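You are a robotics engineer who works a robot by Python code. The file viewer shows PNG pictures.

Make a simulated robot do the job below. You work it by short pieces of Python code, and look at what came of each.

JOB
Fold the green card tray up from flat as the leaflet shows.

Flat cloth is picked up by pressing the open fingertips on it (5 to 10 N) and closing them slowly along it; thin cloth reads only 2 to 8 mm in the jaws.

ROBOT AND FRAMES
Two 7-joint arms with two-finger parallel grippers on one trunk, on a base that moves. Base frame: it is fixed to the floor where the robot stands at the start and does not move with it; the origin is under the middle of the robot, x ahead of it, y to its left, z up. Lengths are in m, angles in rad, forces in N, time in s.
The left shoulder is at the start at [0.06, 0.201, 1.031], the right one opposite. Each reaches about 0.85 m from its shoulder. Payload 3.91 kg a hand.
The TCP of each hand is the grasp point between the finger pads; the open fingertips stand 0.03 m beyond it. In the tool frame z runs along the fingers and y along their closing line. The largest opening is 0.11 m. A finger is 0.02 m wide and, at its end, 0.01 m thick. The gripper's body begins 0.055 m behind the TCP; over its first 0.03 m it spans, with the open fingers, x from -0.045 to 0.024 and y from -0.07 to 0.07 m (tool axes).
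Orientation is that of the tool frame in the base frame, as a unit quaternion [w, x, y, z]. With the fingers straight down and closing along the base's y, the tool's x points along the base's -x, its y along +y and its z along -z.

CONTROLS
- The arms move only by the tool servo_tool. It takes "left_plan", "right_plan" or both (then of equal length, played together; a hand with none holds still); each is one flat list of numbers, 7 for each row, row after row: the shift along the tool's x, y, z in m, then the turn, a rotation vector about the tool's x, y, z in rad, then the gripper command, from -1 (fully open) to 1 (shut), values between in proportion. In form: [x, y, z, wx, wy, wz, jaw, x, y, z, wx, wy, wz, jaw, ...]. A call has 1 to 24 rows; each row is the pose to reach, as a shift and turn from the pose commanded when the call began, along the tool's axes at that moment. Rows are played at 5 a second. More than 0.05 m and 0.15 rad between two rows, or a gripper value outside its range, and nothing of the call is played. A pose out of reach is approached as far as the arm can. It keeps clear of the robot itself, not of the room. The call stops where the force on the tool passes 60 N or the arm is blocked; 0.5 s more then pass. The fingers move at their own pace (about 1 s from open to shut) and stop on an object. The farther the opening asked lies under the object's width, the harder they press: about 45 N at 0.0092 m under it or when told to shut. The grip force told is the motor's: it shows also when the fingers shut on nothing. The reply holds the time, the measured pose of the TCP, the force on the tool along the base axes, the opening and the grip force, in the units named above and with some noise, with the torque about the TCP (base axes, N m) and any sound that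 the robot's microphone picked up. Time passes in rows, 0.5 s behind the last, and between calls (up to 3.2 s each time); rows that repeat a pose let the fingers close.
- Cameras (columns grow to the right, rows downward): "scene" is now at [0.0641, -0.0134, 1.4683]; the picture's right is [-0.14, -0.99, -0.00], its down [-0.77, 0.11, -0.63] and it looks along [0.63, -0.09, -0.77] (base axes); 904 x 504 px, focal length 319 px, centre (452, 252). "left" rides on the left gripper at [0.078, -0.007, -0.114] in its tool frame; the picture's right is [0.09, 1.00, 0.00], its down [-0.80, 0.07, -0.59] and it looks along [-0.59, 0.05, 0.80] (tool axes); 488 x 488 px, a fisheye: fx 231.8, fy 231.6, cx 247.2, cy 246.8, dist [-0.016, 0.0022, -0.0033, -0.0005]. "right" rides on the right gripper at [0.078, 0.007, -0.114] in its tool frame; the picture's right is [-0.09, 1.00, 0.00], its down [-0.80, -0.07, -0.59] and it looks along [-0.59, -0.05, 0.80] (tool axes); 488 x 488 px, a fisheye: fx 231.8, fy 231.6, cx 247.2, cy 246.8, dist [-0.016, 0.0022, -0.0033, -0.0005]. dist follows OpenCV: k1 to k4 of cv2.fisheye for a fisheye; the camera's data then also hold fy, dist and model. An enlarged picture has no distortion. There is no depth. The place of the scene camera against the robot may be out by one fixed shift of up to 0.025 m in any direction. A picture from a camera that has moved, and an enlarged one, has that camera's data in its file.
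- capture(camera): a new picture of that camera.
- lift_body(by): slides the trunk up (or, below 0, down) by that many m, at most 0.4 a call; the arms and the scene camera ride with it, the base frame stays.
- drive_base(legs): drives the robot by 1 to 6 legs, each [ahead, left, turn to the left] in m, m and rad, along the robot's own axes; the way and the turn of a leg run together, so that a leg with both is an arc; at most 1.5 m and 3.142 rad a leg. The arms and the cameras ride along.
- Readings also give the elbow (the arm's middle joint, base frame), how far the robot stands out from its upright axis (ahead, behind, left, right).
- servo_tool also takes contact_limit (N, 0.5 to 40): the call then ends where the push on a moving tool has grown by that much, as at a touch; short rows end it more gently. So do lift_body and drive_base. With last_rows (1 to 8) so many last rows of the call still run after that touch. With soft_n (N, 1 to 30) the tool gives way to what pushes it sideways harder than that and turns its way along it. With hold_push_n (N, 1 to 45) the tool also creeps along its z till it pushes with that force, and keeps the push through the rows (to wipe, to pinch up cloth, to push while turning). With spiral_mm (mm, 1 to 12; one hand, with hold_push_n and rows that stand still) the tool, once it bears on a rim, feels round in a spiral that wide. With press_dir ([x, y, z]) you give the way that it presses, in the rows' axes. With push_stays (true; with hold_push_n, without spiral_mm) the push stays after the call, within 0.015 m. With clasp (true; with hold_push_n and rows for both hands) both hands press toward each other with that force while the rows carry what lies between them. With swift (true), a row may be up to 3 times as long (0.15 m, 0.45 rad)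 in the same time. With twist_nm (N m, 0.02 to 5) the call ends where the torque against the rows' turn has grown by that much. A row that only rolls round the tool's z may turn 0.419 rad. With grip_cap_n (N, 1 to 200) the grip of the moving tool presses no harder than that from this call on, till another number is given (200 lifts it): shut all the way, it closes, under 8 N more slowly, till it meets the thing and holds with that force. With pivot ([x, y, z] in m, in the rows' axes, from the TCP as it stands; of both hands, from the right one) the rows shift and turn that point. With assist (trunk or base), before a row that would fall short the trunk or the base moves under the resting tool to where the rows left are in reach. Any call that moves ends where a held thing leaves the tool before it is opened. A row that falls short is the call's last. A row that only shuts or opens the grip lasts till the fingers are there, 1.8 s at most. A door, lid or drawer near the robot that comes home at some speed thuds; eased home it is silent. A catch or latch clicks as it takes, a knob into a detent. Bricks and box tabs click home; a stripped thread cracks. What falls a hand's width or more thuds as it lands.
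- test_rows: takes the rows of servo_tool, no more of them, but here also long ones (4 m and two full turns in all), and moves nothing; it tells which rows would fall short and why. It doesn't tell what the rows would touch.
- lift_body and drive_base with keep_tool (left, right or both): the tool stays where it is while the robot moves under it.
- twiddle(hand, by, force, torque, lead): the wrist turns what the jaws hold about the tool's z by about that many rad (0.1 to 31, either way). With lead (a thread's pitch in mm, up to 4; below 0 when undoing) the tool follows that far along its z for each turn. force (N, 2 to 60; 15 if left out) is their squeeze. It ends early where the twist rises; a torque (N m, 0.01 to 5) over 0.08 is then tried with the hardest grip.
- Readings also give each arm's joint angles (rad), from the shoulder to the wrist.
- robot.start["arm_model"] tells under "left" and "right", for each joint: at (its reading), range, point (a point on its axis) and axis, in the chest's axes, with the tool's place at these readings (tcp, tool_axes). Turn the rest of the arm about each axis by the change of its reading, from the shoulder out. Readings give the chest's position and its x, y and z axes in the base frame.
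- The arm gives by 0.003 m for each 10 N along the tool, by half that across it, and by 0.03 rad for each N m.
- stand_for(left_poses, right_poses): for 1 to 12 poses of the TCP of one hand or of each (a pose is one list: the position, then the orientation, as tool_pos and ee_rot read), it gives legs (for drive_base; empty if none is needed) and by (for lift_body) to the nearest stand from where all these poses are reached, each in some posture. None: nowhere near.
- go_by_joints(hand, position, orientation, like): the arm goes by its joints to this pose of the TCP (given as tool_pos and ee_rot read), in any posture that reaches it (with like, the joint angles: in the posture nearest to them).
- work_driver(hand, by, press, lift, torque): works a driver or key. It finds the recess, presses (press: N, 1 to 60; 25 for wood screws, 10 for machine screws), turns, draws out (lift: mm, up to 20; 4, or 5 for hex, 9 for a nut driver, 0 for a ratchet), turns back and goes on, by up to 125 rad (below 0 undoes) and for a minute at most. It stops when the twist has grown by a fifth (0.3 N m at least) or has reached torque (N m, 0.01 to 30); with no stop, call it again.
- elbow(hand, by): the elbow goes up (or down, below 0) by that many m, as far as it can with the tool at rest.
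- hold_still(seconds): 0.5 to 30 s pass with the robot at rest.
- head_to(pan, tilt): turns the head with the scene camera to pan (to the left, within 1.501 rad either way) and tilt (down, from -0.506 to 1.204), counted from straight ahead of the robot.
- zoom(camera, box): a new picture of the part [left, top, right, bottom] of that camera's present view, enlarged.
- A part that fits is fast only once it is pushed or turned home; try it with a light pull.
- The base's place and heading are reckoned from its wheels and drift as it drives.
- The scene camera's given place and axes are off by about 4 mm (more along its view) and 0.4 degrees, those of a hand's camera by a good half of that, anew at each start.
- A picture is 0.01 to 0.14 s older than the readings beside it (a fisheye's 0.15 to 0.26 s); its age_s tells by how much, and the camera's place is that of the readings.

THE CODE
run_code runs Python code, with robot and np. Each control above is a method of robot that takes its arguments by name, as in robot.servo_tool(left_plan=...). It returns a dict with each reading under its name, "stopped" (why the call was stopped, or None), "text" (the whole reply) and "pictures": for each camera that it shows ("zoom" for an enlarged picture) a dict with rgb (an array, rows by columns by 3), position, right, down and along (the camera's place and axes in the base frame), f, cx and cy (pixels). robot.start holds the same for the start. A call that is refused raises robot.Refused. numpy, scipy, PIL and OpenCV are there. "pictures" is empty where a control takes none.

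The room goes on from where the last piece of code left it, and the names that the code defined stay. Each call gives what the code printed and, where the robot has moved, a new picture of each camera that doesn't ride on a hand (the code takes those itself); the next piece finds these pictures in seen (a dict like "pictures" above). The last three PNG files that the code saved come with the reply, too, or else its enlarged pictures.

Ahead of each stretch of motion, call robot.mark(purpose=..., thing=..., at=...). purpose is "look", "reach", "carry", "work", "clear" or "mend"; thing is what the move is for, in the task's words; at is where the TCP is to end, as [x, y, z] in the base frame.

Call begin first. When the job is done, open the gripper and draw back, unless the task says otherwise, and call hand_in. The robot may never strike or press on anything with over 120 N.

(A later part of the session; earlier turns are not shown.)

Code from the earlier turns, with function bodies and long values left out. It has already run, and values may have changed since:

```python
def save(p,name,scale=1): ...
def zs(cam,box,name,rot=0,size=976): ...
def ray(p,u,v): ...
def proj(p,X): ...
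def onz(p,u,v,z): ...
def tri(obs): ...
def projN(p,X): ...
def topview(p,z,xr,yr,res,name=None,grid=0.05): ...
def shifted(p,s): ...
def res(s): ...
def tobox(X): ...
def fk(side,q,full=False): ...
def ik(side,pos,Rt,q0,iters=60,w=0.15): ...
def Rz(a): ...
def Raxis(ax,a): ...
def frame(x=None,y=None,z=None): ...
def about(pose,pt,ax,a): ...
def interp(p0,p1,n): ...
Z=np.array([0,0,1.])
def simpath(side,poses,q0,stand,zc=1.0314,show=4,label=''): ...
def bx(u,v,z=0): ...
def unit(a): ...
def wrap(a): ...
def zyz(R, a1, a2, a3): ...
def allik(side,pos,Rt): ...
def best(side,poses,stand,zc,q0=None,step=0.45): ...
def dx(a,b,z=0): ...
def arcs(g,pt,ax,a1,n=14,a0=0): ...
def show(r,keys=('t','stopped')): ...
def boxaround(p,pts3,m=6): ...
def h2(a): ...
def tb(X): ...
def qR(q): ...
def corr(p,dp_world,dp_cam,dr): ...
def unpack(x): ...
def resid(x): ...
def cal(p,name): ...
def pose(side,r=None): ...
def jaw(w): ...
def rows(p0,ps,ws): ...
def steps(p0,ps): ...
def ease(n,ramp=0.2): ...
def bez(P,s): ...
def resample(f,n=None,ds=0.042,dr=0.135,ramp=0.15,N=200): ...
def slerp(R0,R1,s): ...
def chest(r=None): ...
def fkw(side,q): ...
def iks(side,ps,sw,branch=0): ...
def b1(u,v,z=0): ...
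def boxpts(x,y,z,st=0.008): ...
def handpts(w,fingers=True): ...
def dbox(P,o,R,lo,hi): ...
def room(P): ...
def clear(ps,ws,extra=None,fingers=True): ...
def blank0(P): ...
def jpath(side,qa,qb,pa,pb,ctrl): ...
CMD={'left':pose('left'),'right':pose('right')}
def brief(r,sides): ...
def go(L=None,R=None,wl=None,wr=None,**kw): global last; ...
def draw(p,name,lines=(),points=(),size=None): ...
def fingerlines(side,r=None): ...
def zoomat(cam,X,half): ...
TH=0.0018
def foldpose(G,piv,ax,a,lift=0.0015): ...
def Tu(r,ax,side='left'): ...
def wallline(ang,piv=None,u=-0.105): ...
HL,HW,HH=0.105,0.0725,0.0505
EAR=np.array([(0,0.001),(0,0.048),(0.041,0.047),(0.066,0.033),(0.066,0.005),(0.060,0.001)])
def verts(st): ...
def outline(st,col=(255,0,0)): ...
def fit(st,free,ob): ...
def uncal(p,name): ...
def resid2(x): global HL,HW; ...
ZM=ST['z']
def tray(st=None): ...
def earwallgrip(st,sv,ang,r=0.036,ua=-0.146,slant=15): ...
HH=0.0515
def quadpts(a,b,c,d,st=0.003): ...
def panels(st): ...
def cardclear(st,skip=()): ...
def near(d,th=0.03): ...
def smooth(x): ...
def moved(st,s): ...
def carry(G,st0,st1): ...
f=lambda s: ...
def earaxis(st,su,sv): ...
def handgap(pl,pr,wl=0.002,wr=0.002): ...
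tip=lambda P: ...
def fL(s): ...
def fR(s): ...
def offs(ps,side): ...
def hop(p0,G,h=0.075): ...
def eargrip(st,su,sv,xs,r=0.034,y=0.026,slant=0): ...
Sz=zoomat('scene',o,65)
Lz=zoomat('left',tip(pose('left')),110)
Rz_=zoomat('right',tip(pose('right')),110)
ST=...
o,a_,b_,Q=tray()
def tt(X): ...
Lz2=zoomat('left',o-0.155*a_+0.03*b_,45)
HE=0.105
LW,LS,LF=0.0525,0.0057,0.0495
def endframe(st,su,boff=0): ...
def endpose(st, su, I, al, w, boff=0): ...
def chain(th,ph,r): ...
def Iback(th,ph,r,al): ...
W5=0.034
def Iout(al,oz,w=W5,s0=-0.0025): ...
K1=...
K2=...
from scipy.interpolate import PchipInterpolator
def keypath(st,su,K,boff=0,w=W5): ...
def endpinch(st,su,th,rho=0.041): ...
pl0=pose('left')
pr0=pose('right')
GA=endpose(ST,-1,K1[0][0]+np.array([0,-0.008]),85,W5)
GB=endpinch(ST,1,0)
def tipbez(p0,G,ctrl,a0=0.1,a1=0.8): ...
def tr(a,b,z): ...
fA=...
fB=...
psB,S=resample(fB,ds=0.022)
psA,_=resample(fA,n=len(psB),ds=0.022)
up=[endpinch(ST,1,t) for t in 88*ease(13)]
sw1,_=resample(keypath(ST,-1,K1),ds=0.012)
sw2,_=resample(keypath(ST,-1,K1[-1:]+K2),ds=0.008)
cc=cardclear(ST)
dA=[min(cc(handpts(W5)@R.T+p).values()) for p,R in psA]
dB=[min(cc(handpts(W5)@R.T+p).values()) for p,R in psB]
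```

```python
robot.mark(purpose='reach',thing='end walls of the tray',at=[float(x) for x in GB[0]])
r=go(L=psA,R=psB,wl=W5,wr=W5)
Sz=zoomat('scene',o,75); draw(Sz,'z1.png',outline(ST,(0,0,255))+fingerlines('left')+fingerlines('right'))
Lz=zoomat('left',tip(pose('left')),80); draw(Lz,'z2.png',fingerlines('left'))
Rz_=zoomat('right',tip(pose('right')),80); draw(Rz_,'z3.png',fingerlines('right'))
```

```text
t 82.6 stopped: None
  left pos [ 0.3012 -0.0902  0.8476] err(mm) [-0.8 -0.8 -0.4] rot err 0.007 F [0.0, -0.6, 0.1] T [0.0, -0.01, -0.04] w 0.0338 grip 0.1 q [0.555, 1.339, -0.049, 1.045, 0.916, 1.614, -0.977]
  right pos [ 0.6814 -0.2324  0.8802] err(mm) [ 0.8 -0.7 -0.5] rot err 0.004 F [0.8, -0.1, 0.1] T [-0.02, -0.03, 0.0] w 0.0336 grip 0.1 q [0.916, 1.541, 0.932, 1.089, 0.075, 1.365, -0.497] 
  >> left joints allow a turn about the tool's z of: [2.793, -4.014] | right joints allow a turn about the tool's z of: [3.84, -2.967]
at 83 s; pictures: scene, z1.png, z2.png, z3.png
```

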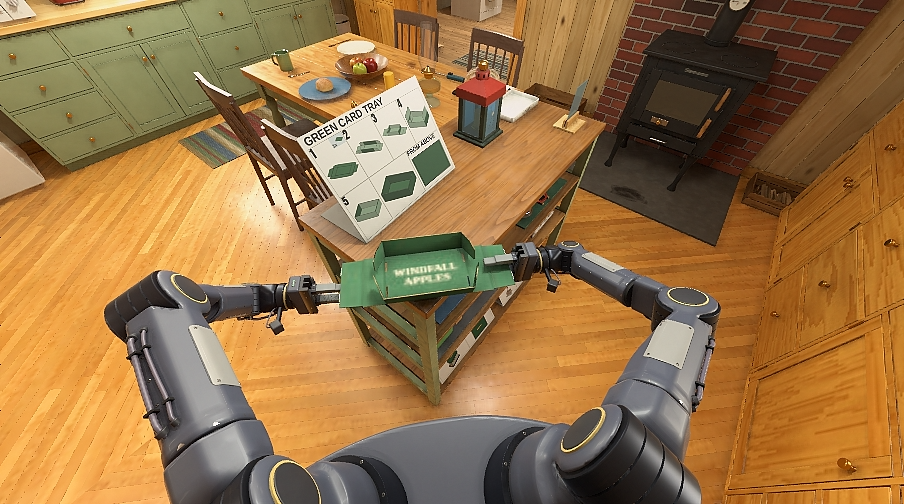

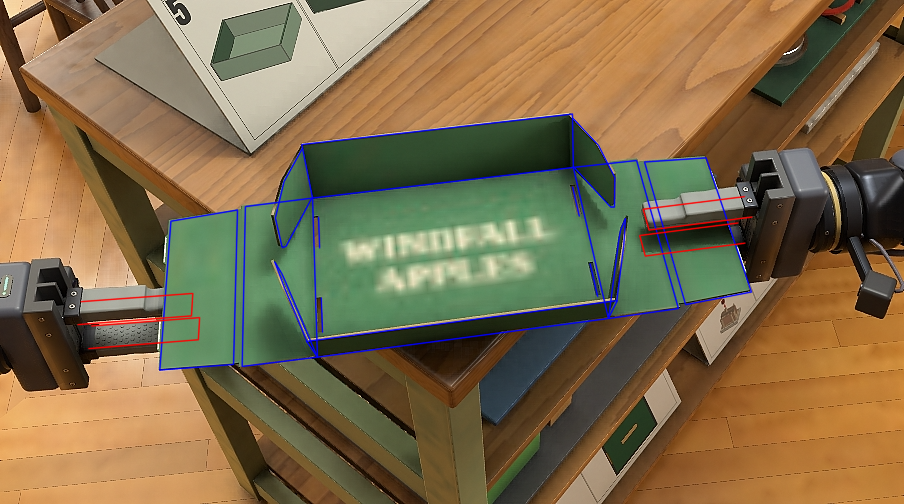

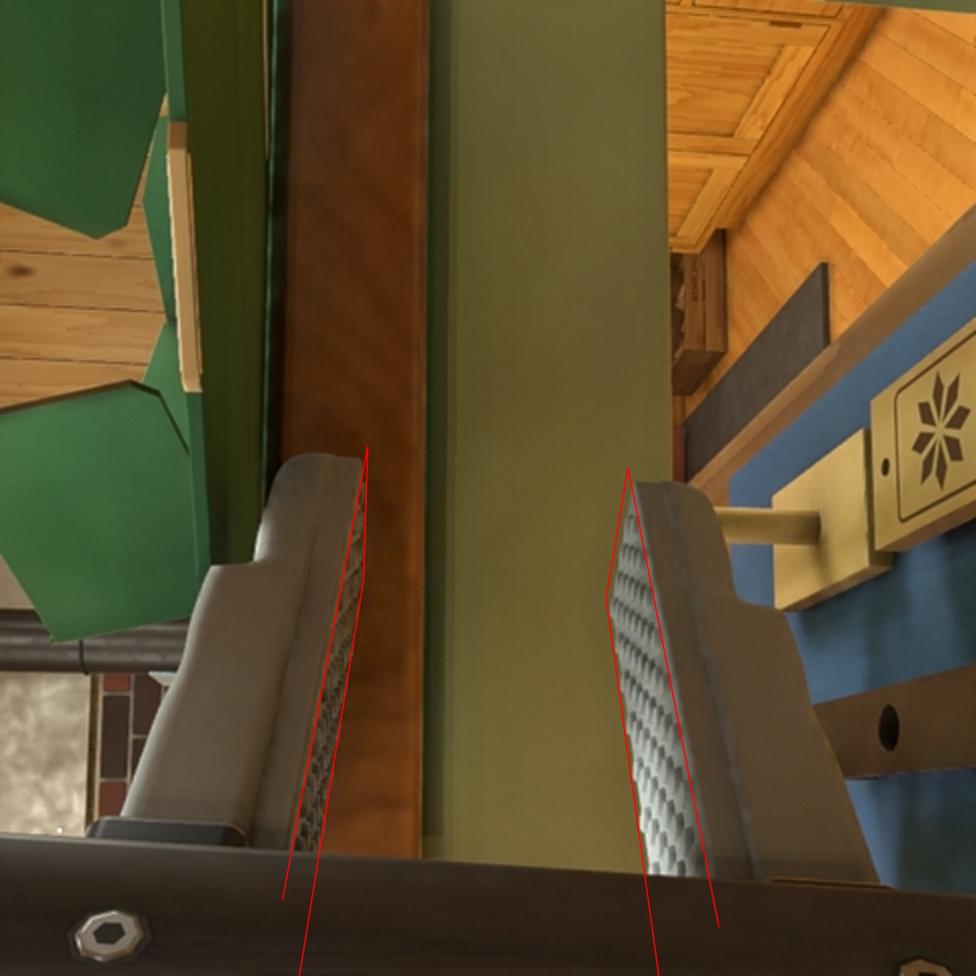

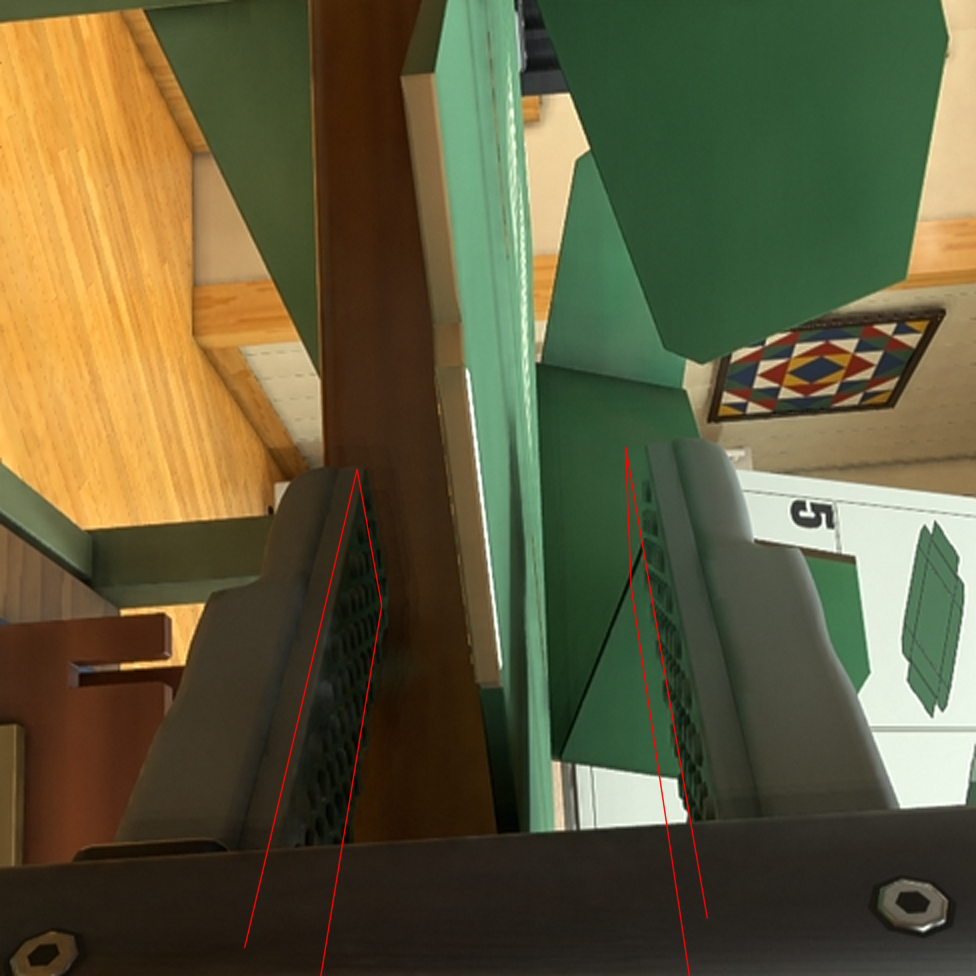

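```python
OFF={'left':np.array([0.0008,0.0008,0.0004]),'right':np.array([-0.0008,0.0007,0.001])}
up=offs([endpinch(ST,1,t) for t in 88*ease(13)],'right')
robot.mark(purpose='work',thing='fold the right end wall up',at=[float(x) for x in up[-1][0]])
r=go(R=offs([GB]*2,'right'),wr=0)
if r['right_width']>0.004: r=go(R=offs([GB],'right'))
r=go(R=up,contact_limit=8)
s=dict(ST); s.update(nF=88,eFL=89,eFR=89)
Sz=zoomat('scene',o,75); draw(Sz,'z1.png',outline(s,(0,0,255)))
Rz_=zoomat('right',tip(pose('right')),120); draw(Rz_,'z3.png',outline(s,(0,0,255))+fingerlines('right'))
Lz=zoomat('left',o+0.02*Z,80); draw(Lz,'z2.png')
```

```text
t 83.6 stopped: None
  right pos [ 0.6818 -0.2317  0.881 ] err(mm) [ 2.  -0.7 -0.7] rot err 0.002 F [-0.2, 1.4, 0.6] T [0.01, 0.0, 0.03] w 0.0017 grip 45.1 q [0.913, 1.539, 0.932, 1.091, 0.077, 1.361, -0.496] 
  >> right joints allow a turn about the tool's z of: [3.84, -2.967]
t 89.1 stopped: None
  right pos [ 0.6183 -0.208   0.952 ] err(mm) [ 1.4 -0.6 -1. ] rot err 0.006 F [-0.1, -0.6, 0.5] T [0.06, 0.07, 0.03] w 0.0013 grip 44.9 q [-0.024, 0.834, 0.258, 1.508, -0.611, 0.976, 0.572] 
  >> right joints allow a turn about the tool's z of: [3.491, -3.84]
at 89 s; pictures: scene, z1.png, z3.png, z2.png
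```

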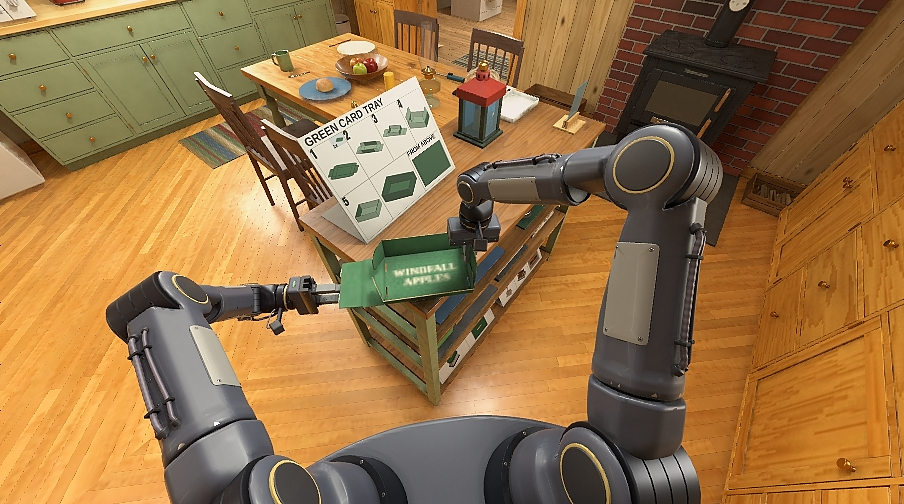

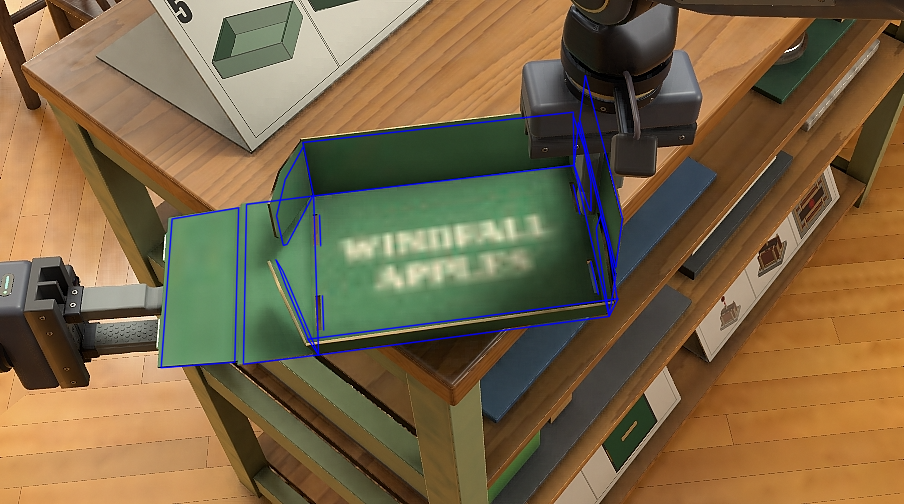

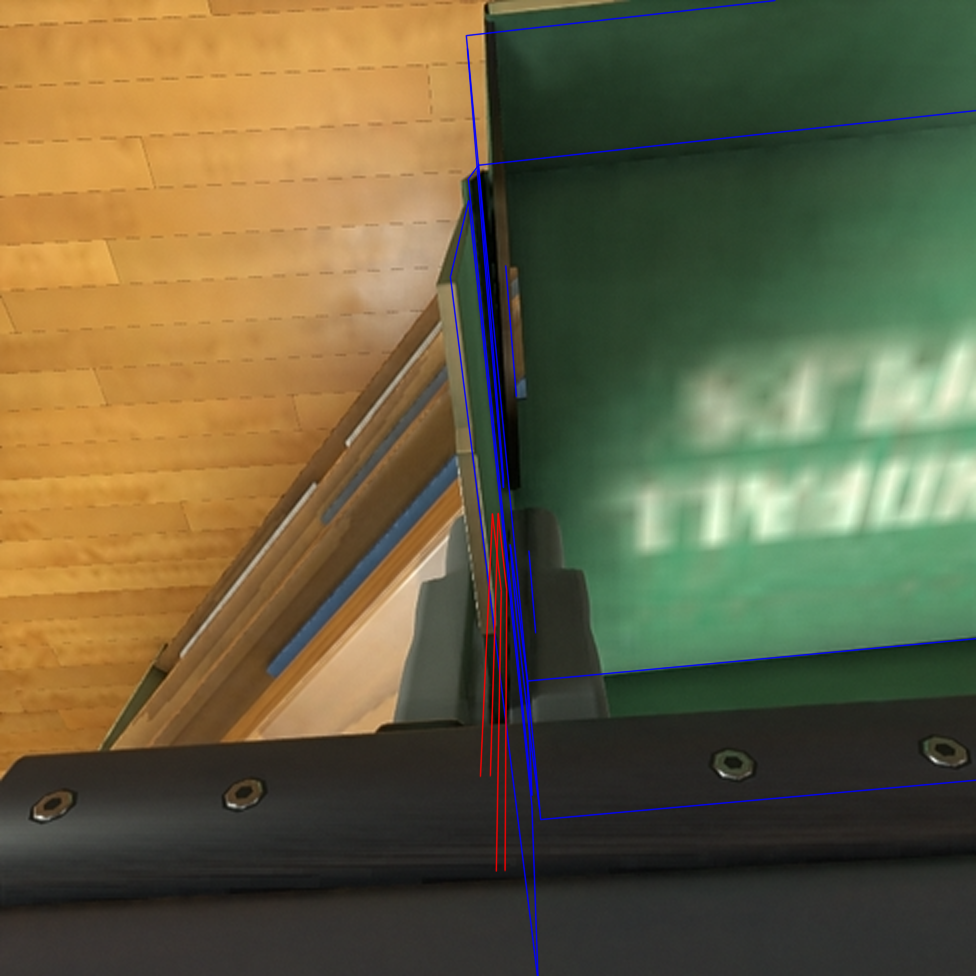

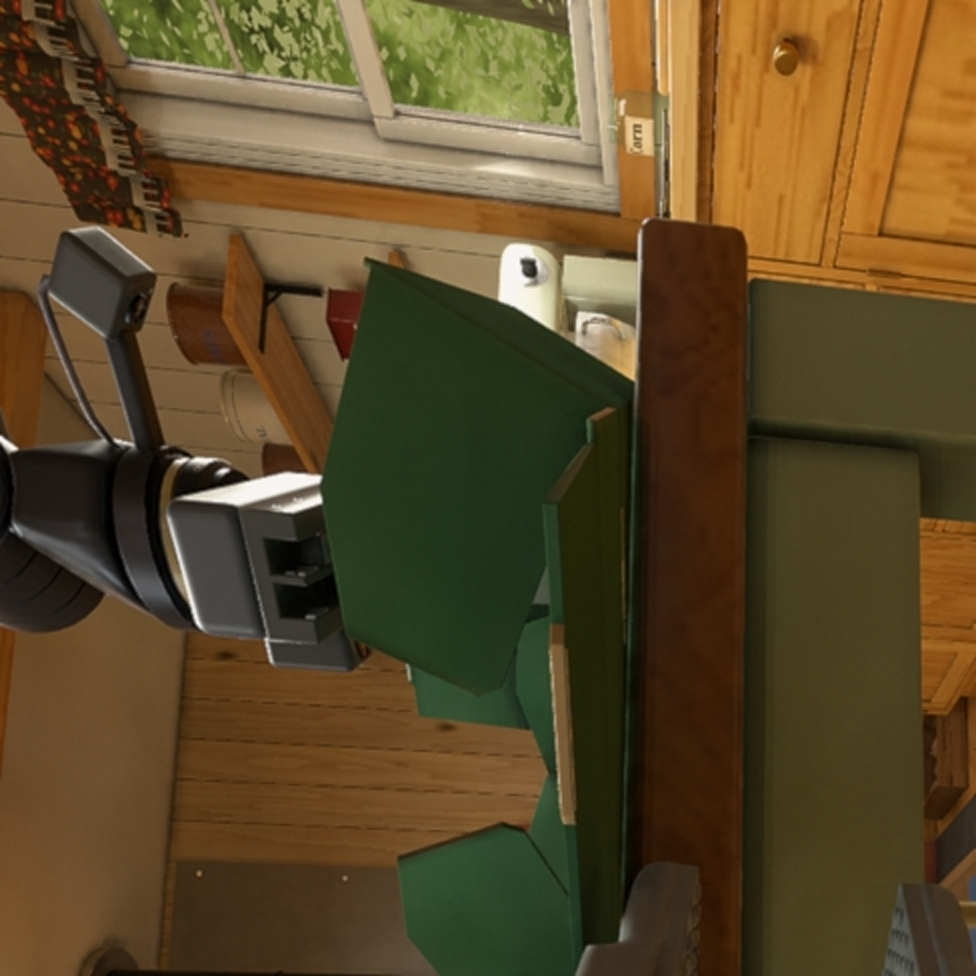

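```python
s2=fit(s,['x','y','yaw','wR','wL'],[(Sz,dict(fNL=(169,218),fNR=(158,366),sNR0=(319,329),sNR1=(318,296),wNL=(300,137),wNR=(306,342),bNR=(317,353),bNL=(313,196)))])
ST=s2; o,a_,b_,Q=tray()
sw1,_=resample(keypath(ST,-1,K1),ds=0.012); sw1=offs(sw1,'left'); print(steps(CMD['left'],sw1),len(sw1))
robot.mark(purpose='work',thing='fold the left end wall up',at=[float(x) for x in sw1[-1][0]])
r=go(L=sw1,wl=W5,contact_limit=8); print(r['right_contact_force'],r['right_wrist_torque'])
s=dict(ST); s.update(nN=84,sN=19,fN=19,eNL=85,eNR=85)
Sz=zoomat('scene',o,60); draw(Sz,'z1.png',outline(s,(0,0,255)))
Lz=zoomat('left',tip(pose('left'))+0.02*a_,130); draw(Lz,'z2.png',outline(s,(0,0,255)))
Rz_=zoomat('right',o-0.08*a_+0.05*Z,70); draw(Rz_,'z3.png')
```

```text
{'x': 0.5148, 'y': -0.169, 'yaw': -20.708, 'wR': 68.545, 'wL': 68.5542} rms mm 0.77 [ 0.5 -0.1  0.1  0.5  1.2  0.4  1.1 -1.   0.5  0.1 -0.7  0.1 -1.1  0.8
 -1.5 -0.7]
(np.float64(0.013645313120693397), 0.07121014482240773) 15
t 96.4 stopped: None
  left pos [ 0.3852 -0.1192  0.965 ] err(mm) [-1.5  0.3 -0.8] rot err 0.003 F [-1.1, -0.1, -0.4] T [0.01, 0.02, 0.01] w 0.0336 grip 0.1 q [-0.086, 0.78, -0.314, 1.55, 0.688, 1.0, -0.559] 
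  >> left joints allow a turn about the tool's z of: [3.665, -3.84]
[1.6, -0.1, -0.6] [-0.01, -0.03, -0.02]
at 96 s; pictures: scene, z1.png, z2.png, z3.png
```

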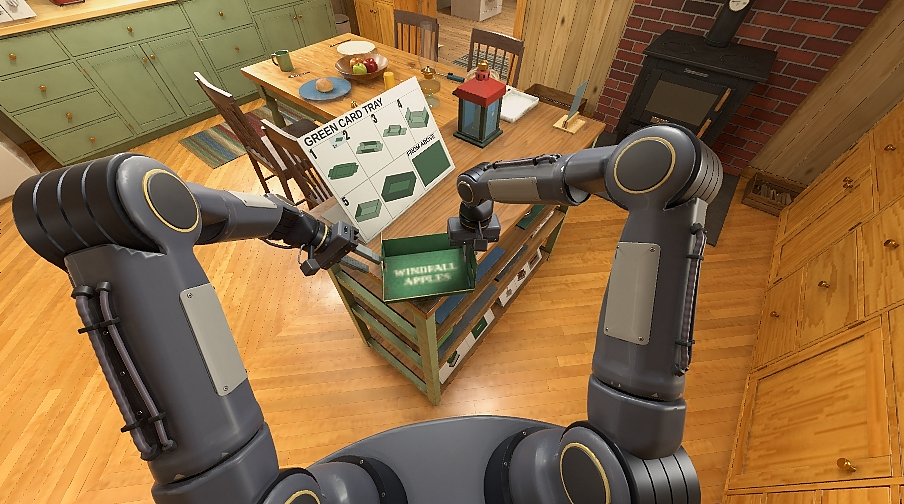

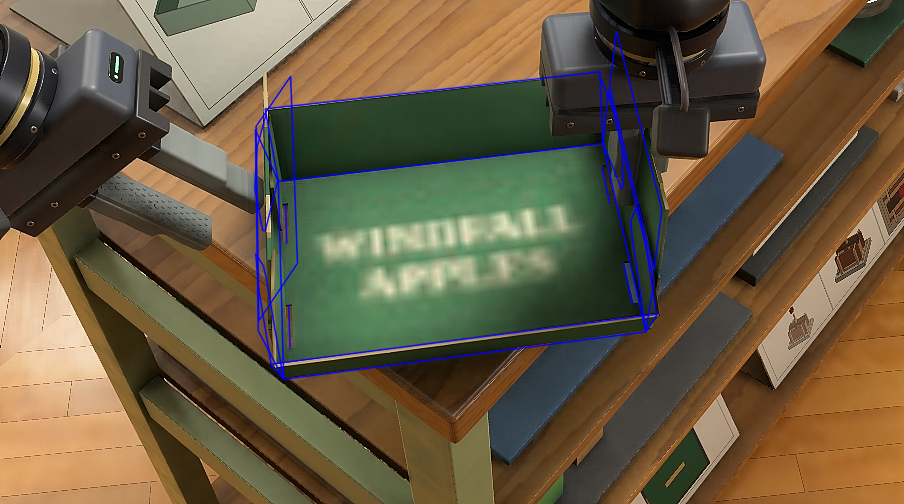

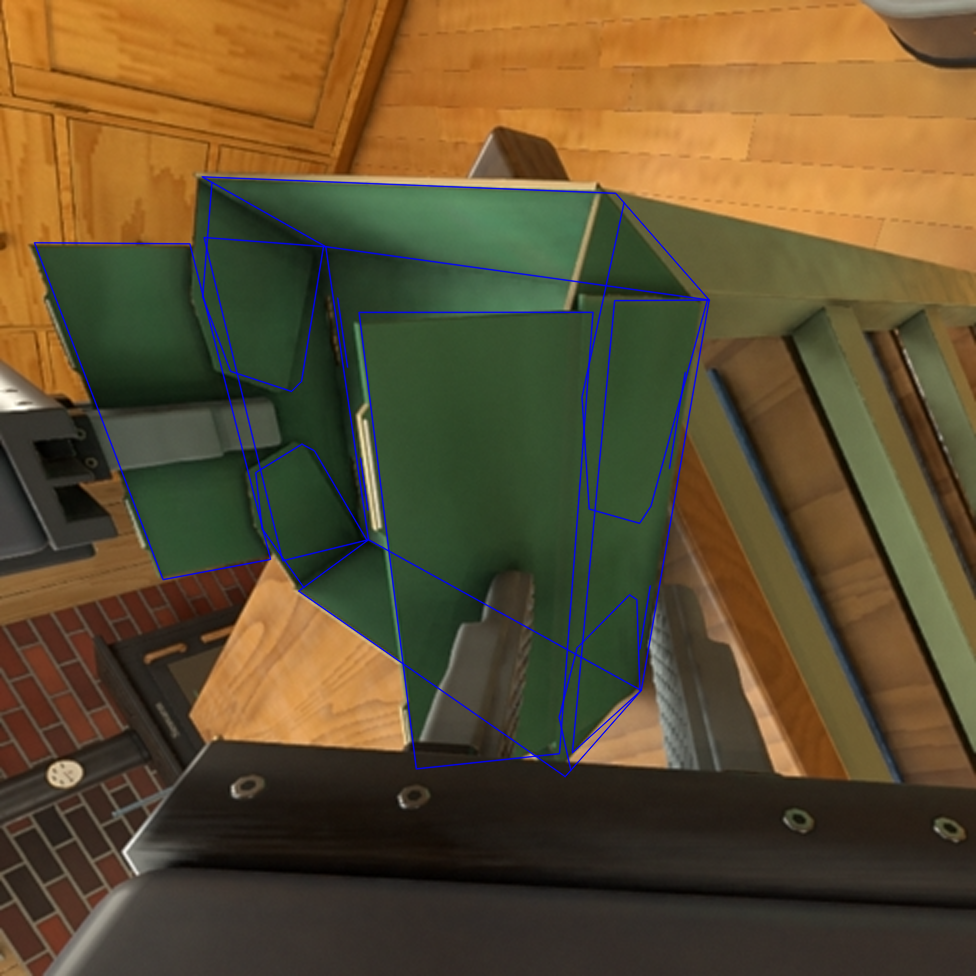

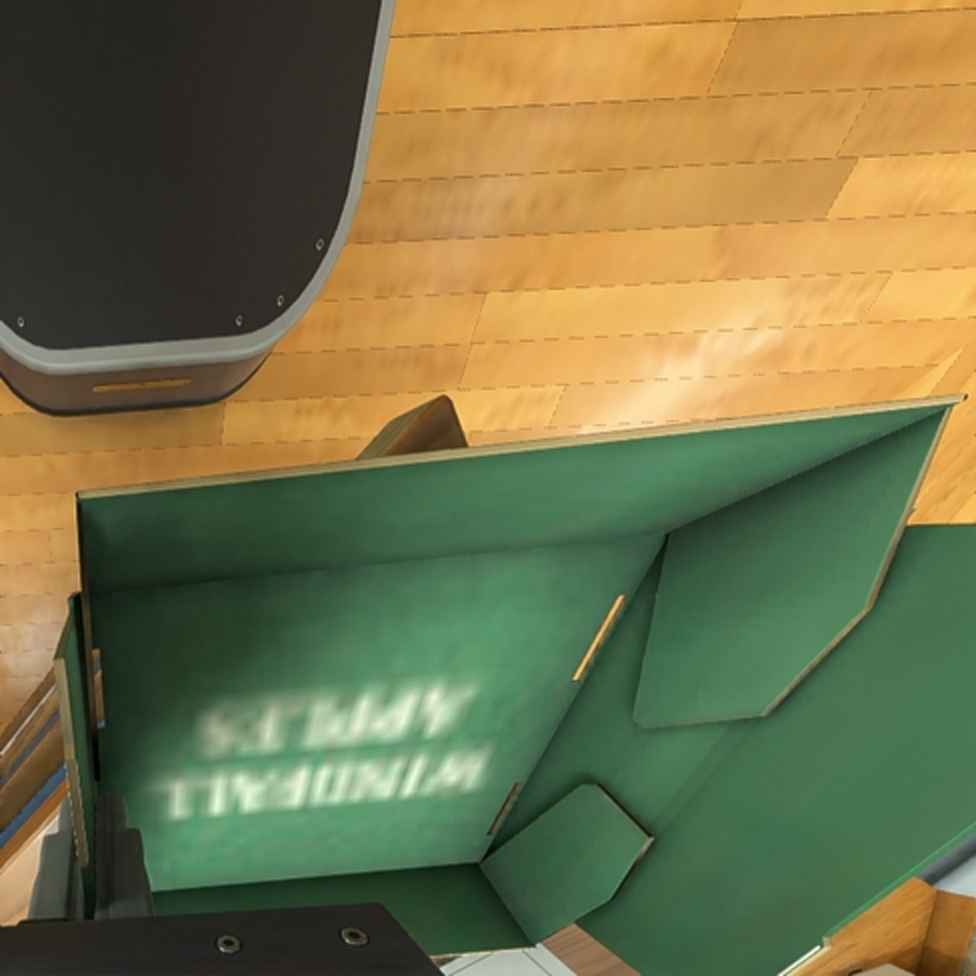

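```python
OFF['left']=np.array([0.001,0.0002,0.0006])
sw2,_=resample(keypath(ST,-1,K1[-1:]+K2[:3]),ds=0.006); sw2=offs(sw2,'left'); print(steps(CMD['left'],sw2),len(sw2))
robot.mark(purpose='work',thing='roll the left end flap over the ears',at=[float(x) for x in sw2[-1][0]])
r=go(L=sw2,wl=W5,contact_limit=8); print(r['right_contact_force'],r['right_wrist_torque'])
s=dict(ST); s.update(nN=89,sN=46,fN=46,eNL=90,eNR=90,wL=82,wR=82)
Sz=zoomat('scene',o,60); draw(Sz,'z1.png')
Lz=zoomat('left',tip(pose('left'))+0.02*a_,130); draw(Lz,'z2.png',outline(s,(0,0,255)))
Rz_=zoomat('right',o-0.08*a_+0.04*Z,60); draw(Rz_,'z3.png')
```

```text
(np.float64(0.005601386307201955), 0.08811564094340422) 7
t 98.3 stopped: None
  left pos [ 0.4151 -0.1315  0.9572] err(mm) [-1.3 -0.3  1. ] rot err 0.006 F [-1.0, 0.7, 1.2] T [-0.02, -0.07, 0.04] w 0.0335 grip 0.5 q [-0.293, 0.803, -0.401, 1.574, 0.569, 0.873, -0.363] 
  >> left joints allow a turn about the tool's z of: [3.665, -3.665]
[-0.9, -0.1, -0.9] [-0.01, 0.0, 0.07]
at 100 s; pictures: scene, z1.png, z2.png, z3.png
```

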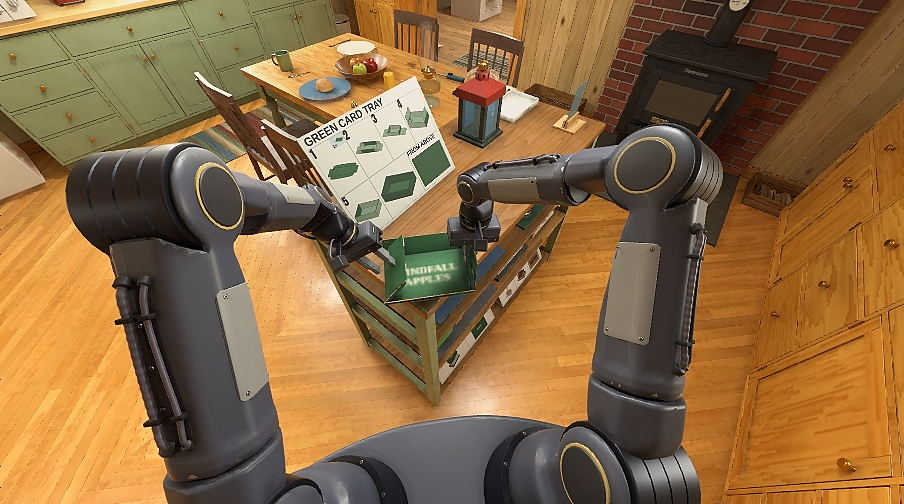

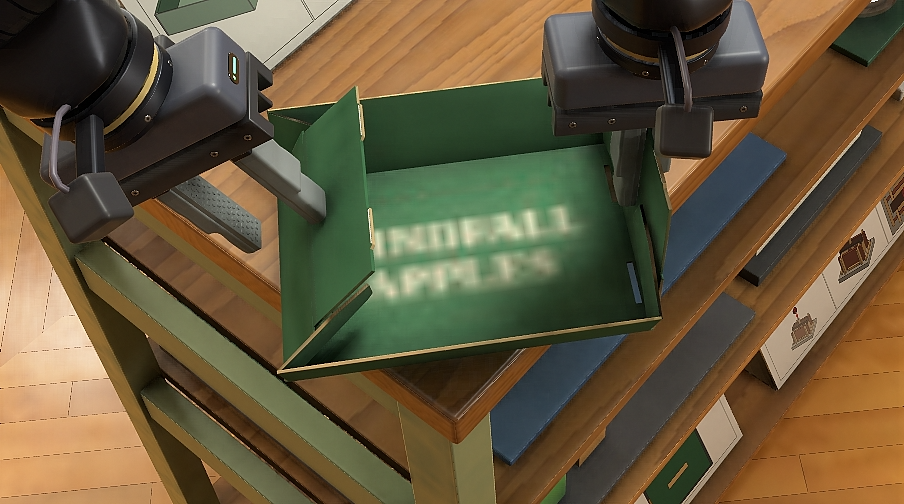

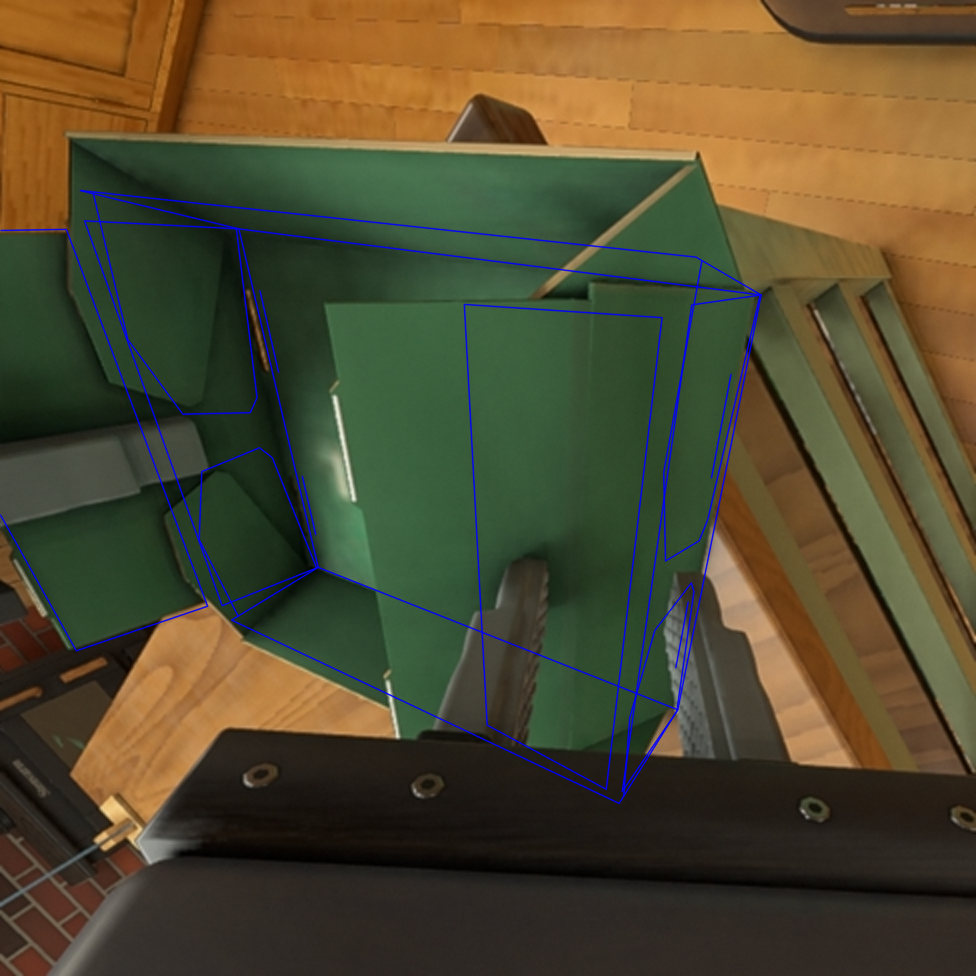

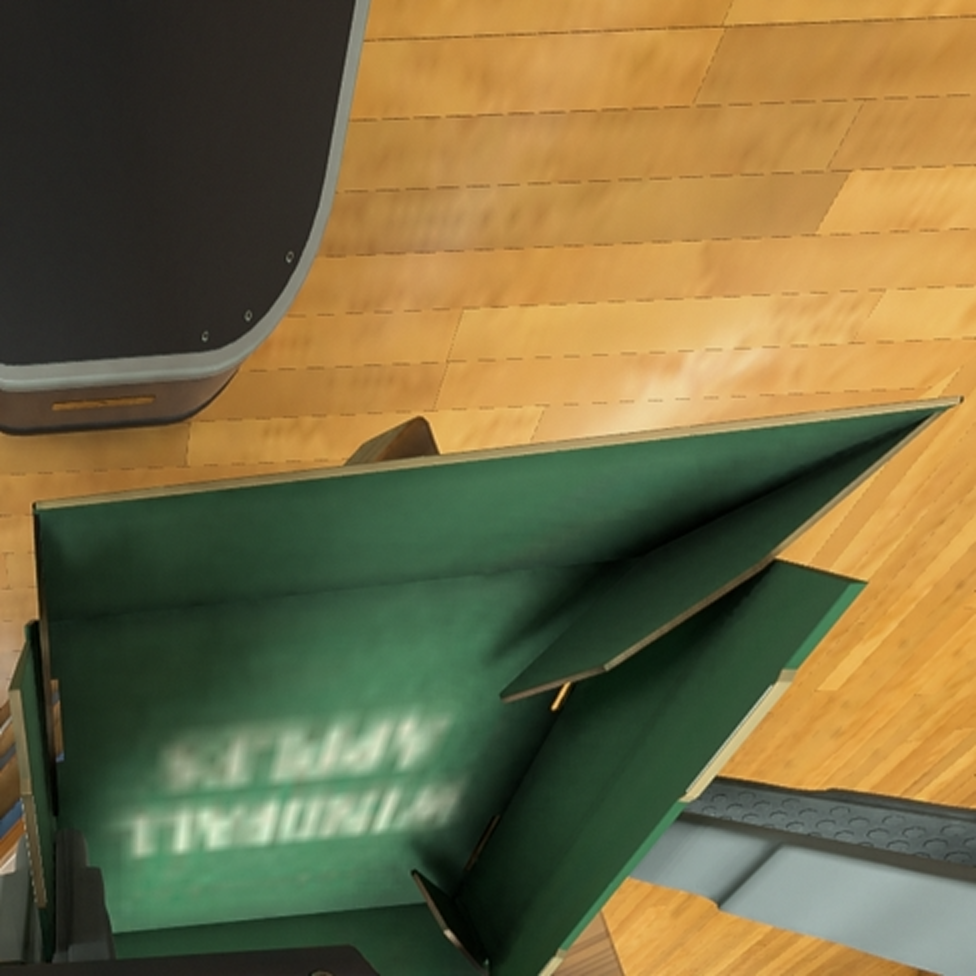

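```python
def verts(st):
    V={}
    for sv,sn in ((1,'L'),(-1,'R')):
        a=np.radians(st['w'+sn]); er=np.array([0,sv*np.cos(a),np.sin(a)]); nr=np.array([0,-sv*np.sin(a),np.cos(a)])
        for su,en in ((-1,'N'),(1,'F')):
            c=np.array([su*HL,sv*HW,0]); V['b'+en+sn]=c; V['w'+en+sn]=c+er*HH
            e=np.radians(st['e'+en+sn]); ed=np.array([su,0,0])*np.cos(e)+nr*np.sin(e)
            for i,(x,y) in enumerate(EAR): V['e%s%s%d'%(en,sn,i)]=c+ed*x+er*y
            n=np.radians(st['n'+en]); s=n+np.radians(st['s'+en]); f=s+np.radians(st.get('f'+en,st['s'+en]) if not st.get('tie') else st['s'+en]); D=lambda t:np.array([su*np.cos(t),0,np.sin(t)])
            b=np.array([0,sv,0.]); p=np.array([su*HE,0,0])+D(n)*LW; V['n'+en+sn]=p+b*0.0718
            p=p+D(s)*LS; V['h'+en+sn]=p+b*0.069; p=p+D(f)*LF; V['f'+en+sn]=p+b*0.0655
            V['s%s%s0'%(en,sn)]=np.array([su*0.1,sv*0.0525,0]); V['s%s%s1'%(en,sn)]=np.array([su*0.1,sv*0.0225,0])
    Q=Rz(np.radians(st['yaw']))@Raxis([1,0,0],np.radians(st.get('roll',0)))@Raxis([0,1,0],np.radians(st.get('pitch',0))); o=np.array([st['x'],st['y'],st['z']])
    return {k:o+Q@v for k,v in V.items()}
s=dict(ST); s.update(tie=1,nN=112,sN=15,eNL=115,eNR=115,wL=60,wR=60)
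s=fit(s,['x','y','yaw','nN','sN','wR','wL','eNR'],[(Sz,dict(fNL=(356,88),fNR=(374,271),wNR=(278,373),wFR=(660,318),wNL=(268,110),sFR0=(638,302),sFR1=(630,264),eNR3=(368,285))),(Lz,dict(fNR=(326,305),nNR=(591,283),bNR=(758,295),wNR=(697,155),wFR=(68,135),bFL=(316,567),wFL=(243,637))),(Rz_,dict(fNR=(862,582),hNR=(778,561),wNR=(962,399),wFR=(35,507),eNR3=(607,668),eNR4=(502,697)))])
draw(Lz,'z2.png',outline(s,(0,0,255))); draw(Sz,'z1.png',outline(s,(0,0,255))+fingerlines('left'))
```

```text
{'x': 0.5164, 'y': -0.17, 'yaw': -20.2946, 'nN': 116.6497, 'sN': 7.2507, 'wR': 64.981, 'wL': 68.7421, 'eNR': 140.4274} rms mm 1.12 [ 1.7 -2.9  0.8 -2.  -0.9 -0.8  2.5  0.3 -0.1 -0.4  0.   0.8 -1.  -1.3
 -0.5  0.4 -0.7 -0.6  0.1 -0.3 -1.3 -1.8  1.7 -0.7  0.6 -1.2  0.1 -0.1
 -0.2 -0.1  0.4  1.4  0.8 -0.1  2.6  0.9  0.3  1.5 -1.  -0.1  0.5  0.3]
at 100 s; pictures: z2.png, z1.png
```

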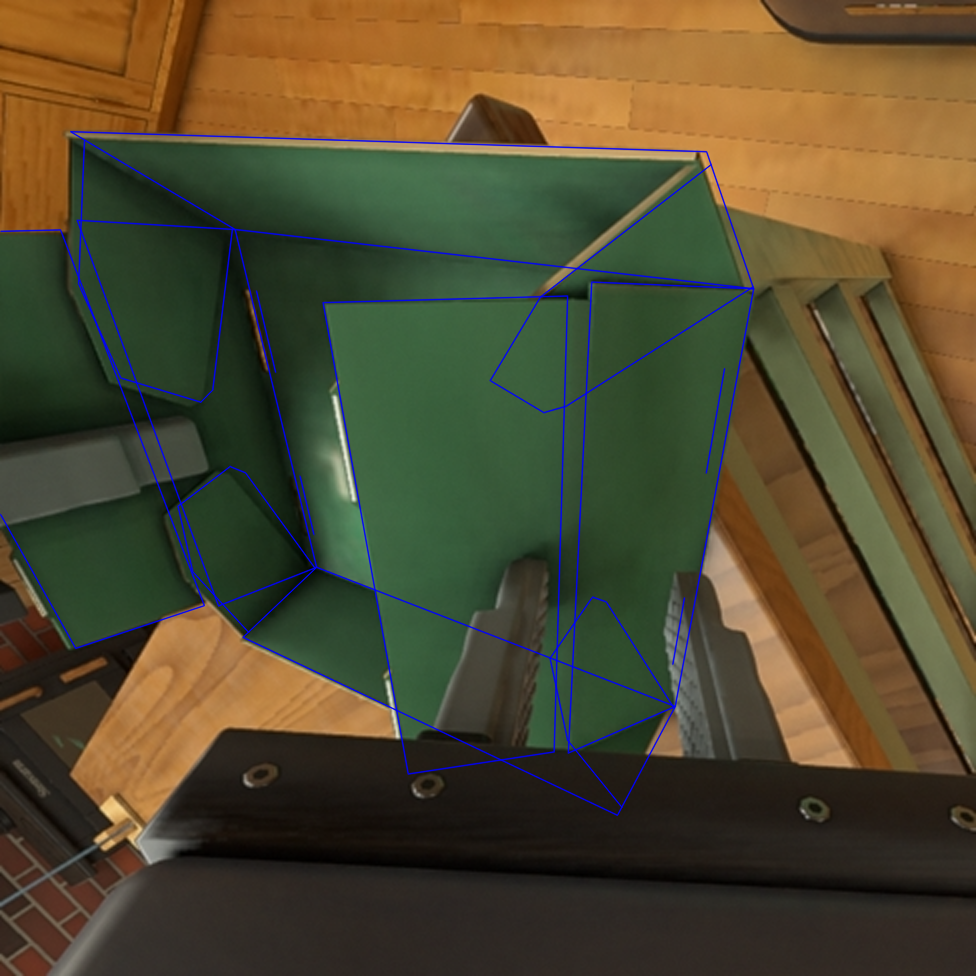

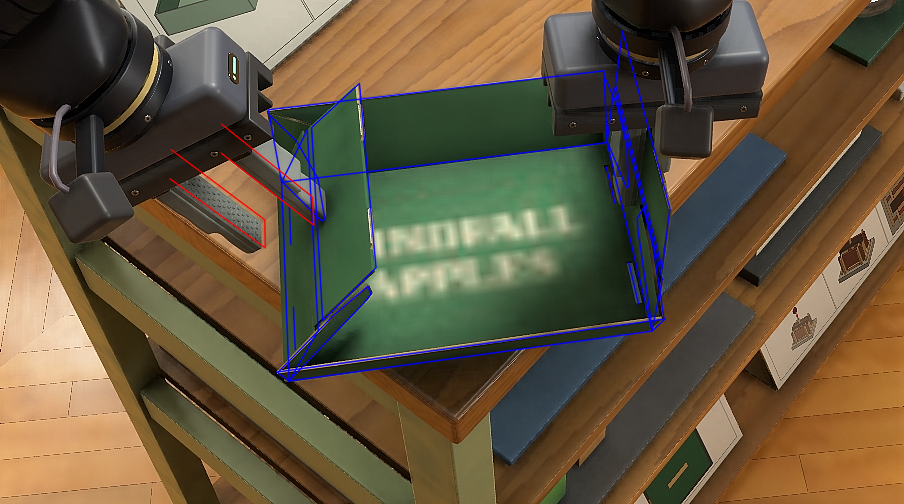

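```python
ST=dict(s); ST.update(x=0.5157,y=-0.1696,yaw=-20.45); o,a_,b_,Q=tray()
def IfromB(B,al,t=0.0105): return np.array(B)-t*np.array([np.cos(np.radians(al)),np.sin(np.radians(al))])
def keyrows(st,su,K,n=None,ds=0.012,ramp=0.15):
    X=np.array([[*k[0],k[1]] for k in K]); d=np.r_[0,np.cumsum(np.hypot(np.linalg.norm(np.diff(X[:,:2],axis=0),axis=1),np.diff(X[:,2])*0.0005))]; F=PchipInterpolator(d/d[-1],X)
    n=n or int(np.ceil(d[-1]/ds*1.15)); return [F(x) for x in ease(n,ramp)]
W6=0.058
K=[(K2[2][0],28)]+[(IfromB(B,al),al) for B,al in (((0.008,0.070),28),((-0.017,0.078),26),((-0.023,0.092),22),((-0.004,0.0985),16),((0.019,0.098),11))]
X=keyrows(ST,-1,K,ds=0.012); n=len(X)
ws=[W5]*3+[0.042,0.05]+[W6]*(n-5); wp=[W5]*4+[0.042,0.05]+[W6]*(n-6)
ps=offs([endpose(ST,-1,x[:2],x[2],w) for x,w in zip(X,wp)],'left'); print(n,steps(CMD['left'],ps))
robot.mark(purpose='mend',thing='left end flap: move the push out to its free edge',at=[float(x) for x in ps[-1][0]])
r=go(L=ps,wl=ws,contact_limit=8); print(r['right_contact_force'],r['right_wrist_torque'])
s=dict(ST); s.update(nN=94,sN=10,eNL=105,eNR=105)
Sz=zoomat('scene',o-0.04*a_+0.03*Z,45); draw(Sz,'z1.png',outline(s,(0,0,255))+fingerlines('left'))
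Lz=zoomat('left',tip(pose('left'))+0.03*a_,110); draw(Lz,'z2.png',outline(s,(0,0,255))+fingerlines('left'))
Rz_=zoomat('right',o-0.08*a_+0.06*Z,60); draw(Rz_,'z3.png')
```

```text
12 (np.float64(0.014875658260977503), 0.05754935307445949)
t 105.3 stopped: None
  left pos [ 0.3938 -0.1232  1.001 ] err(mm) [-0.7  0.6 -0.6] rot err 0.010 F [-0.6, 0.4, -0.3] T [0.03, 0.08, 0.05] w 0.0575 grip 0.0 q [-0.548, 0.773, -0.627, 1.531, 0.321, 0.969, -0.101] 
  >> left joints allow a turn about the tool's z of: [3.84, -3.665]
[0.6, -0.4, 0.8] [-0.01, 0.03, -0.01]
at 105 s; pictures: scene, z1.png, z2.png, z3.png
```

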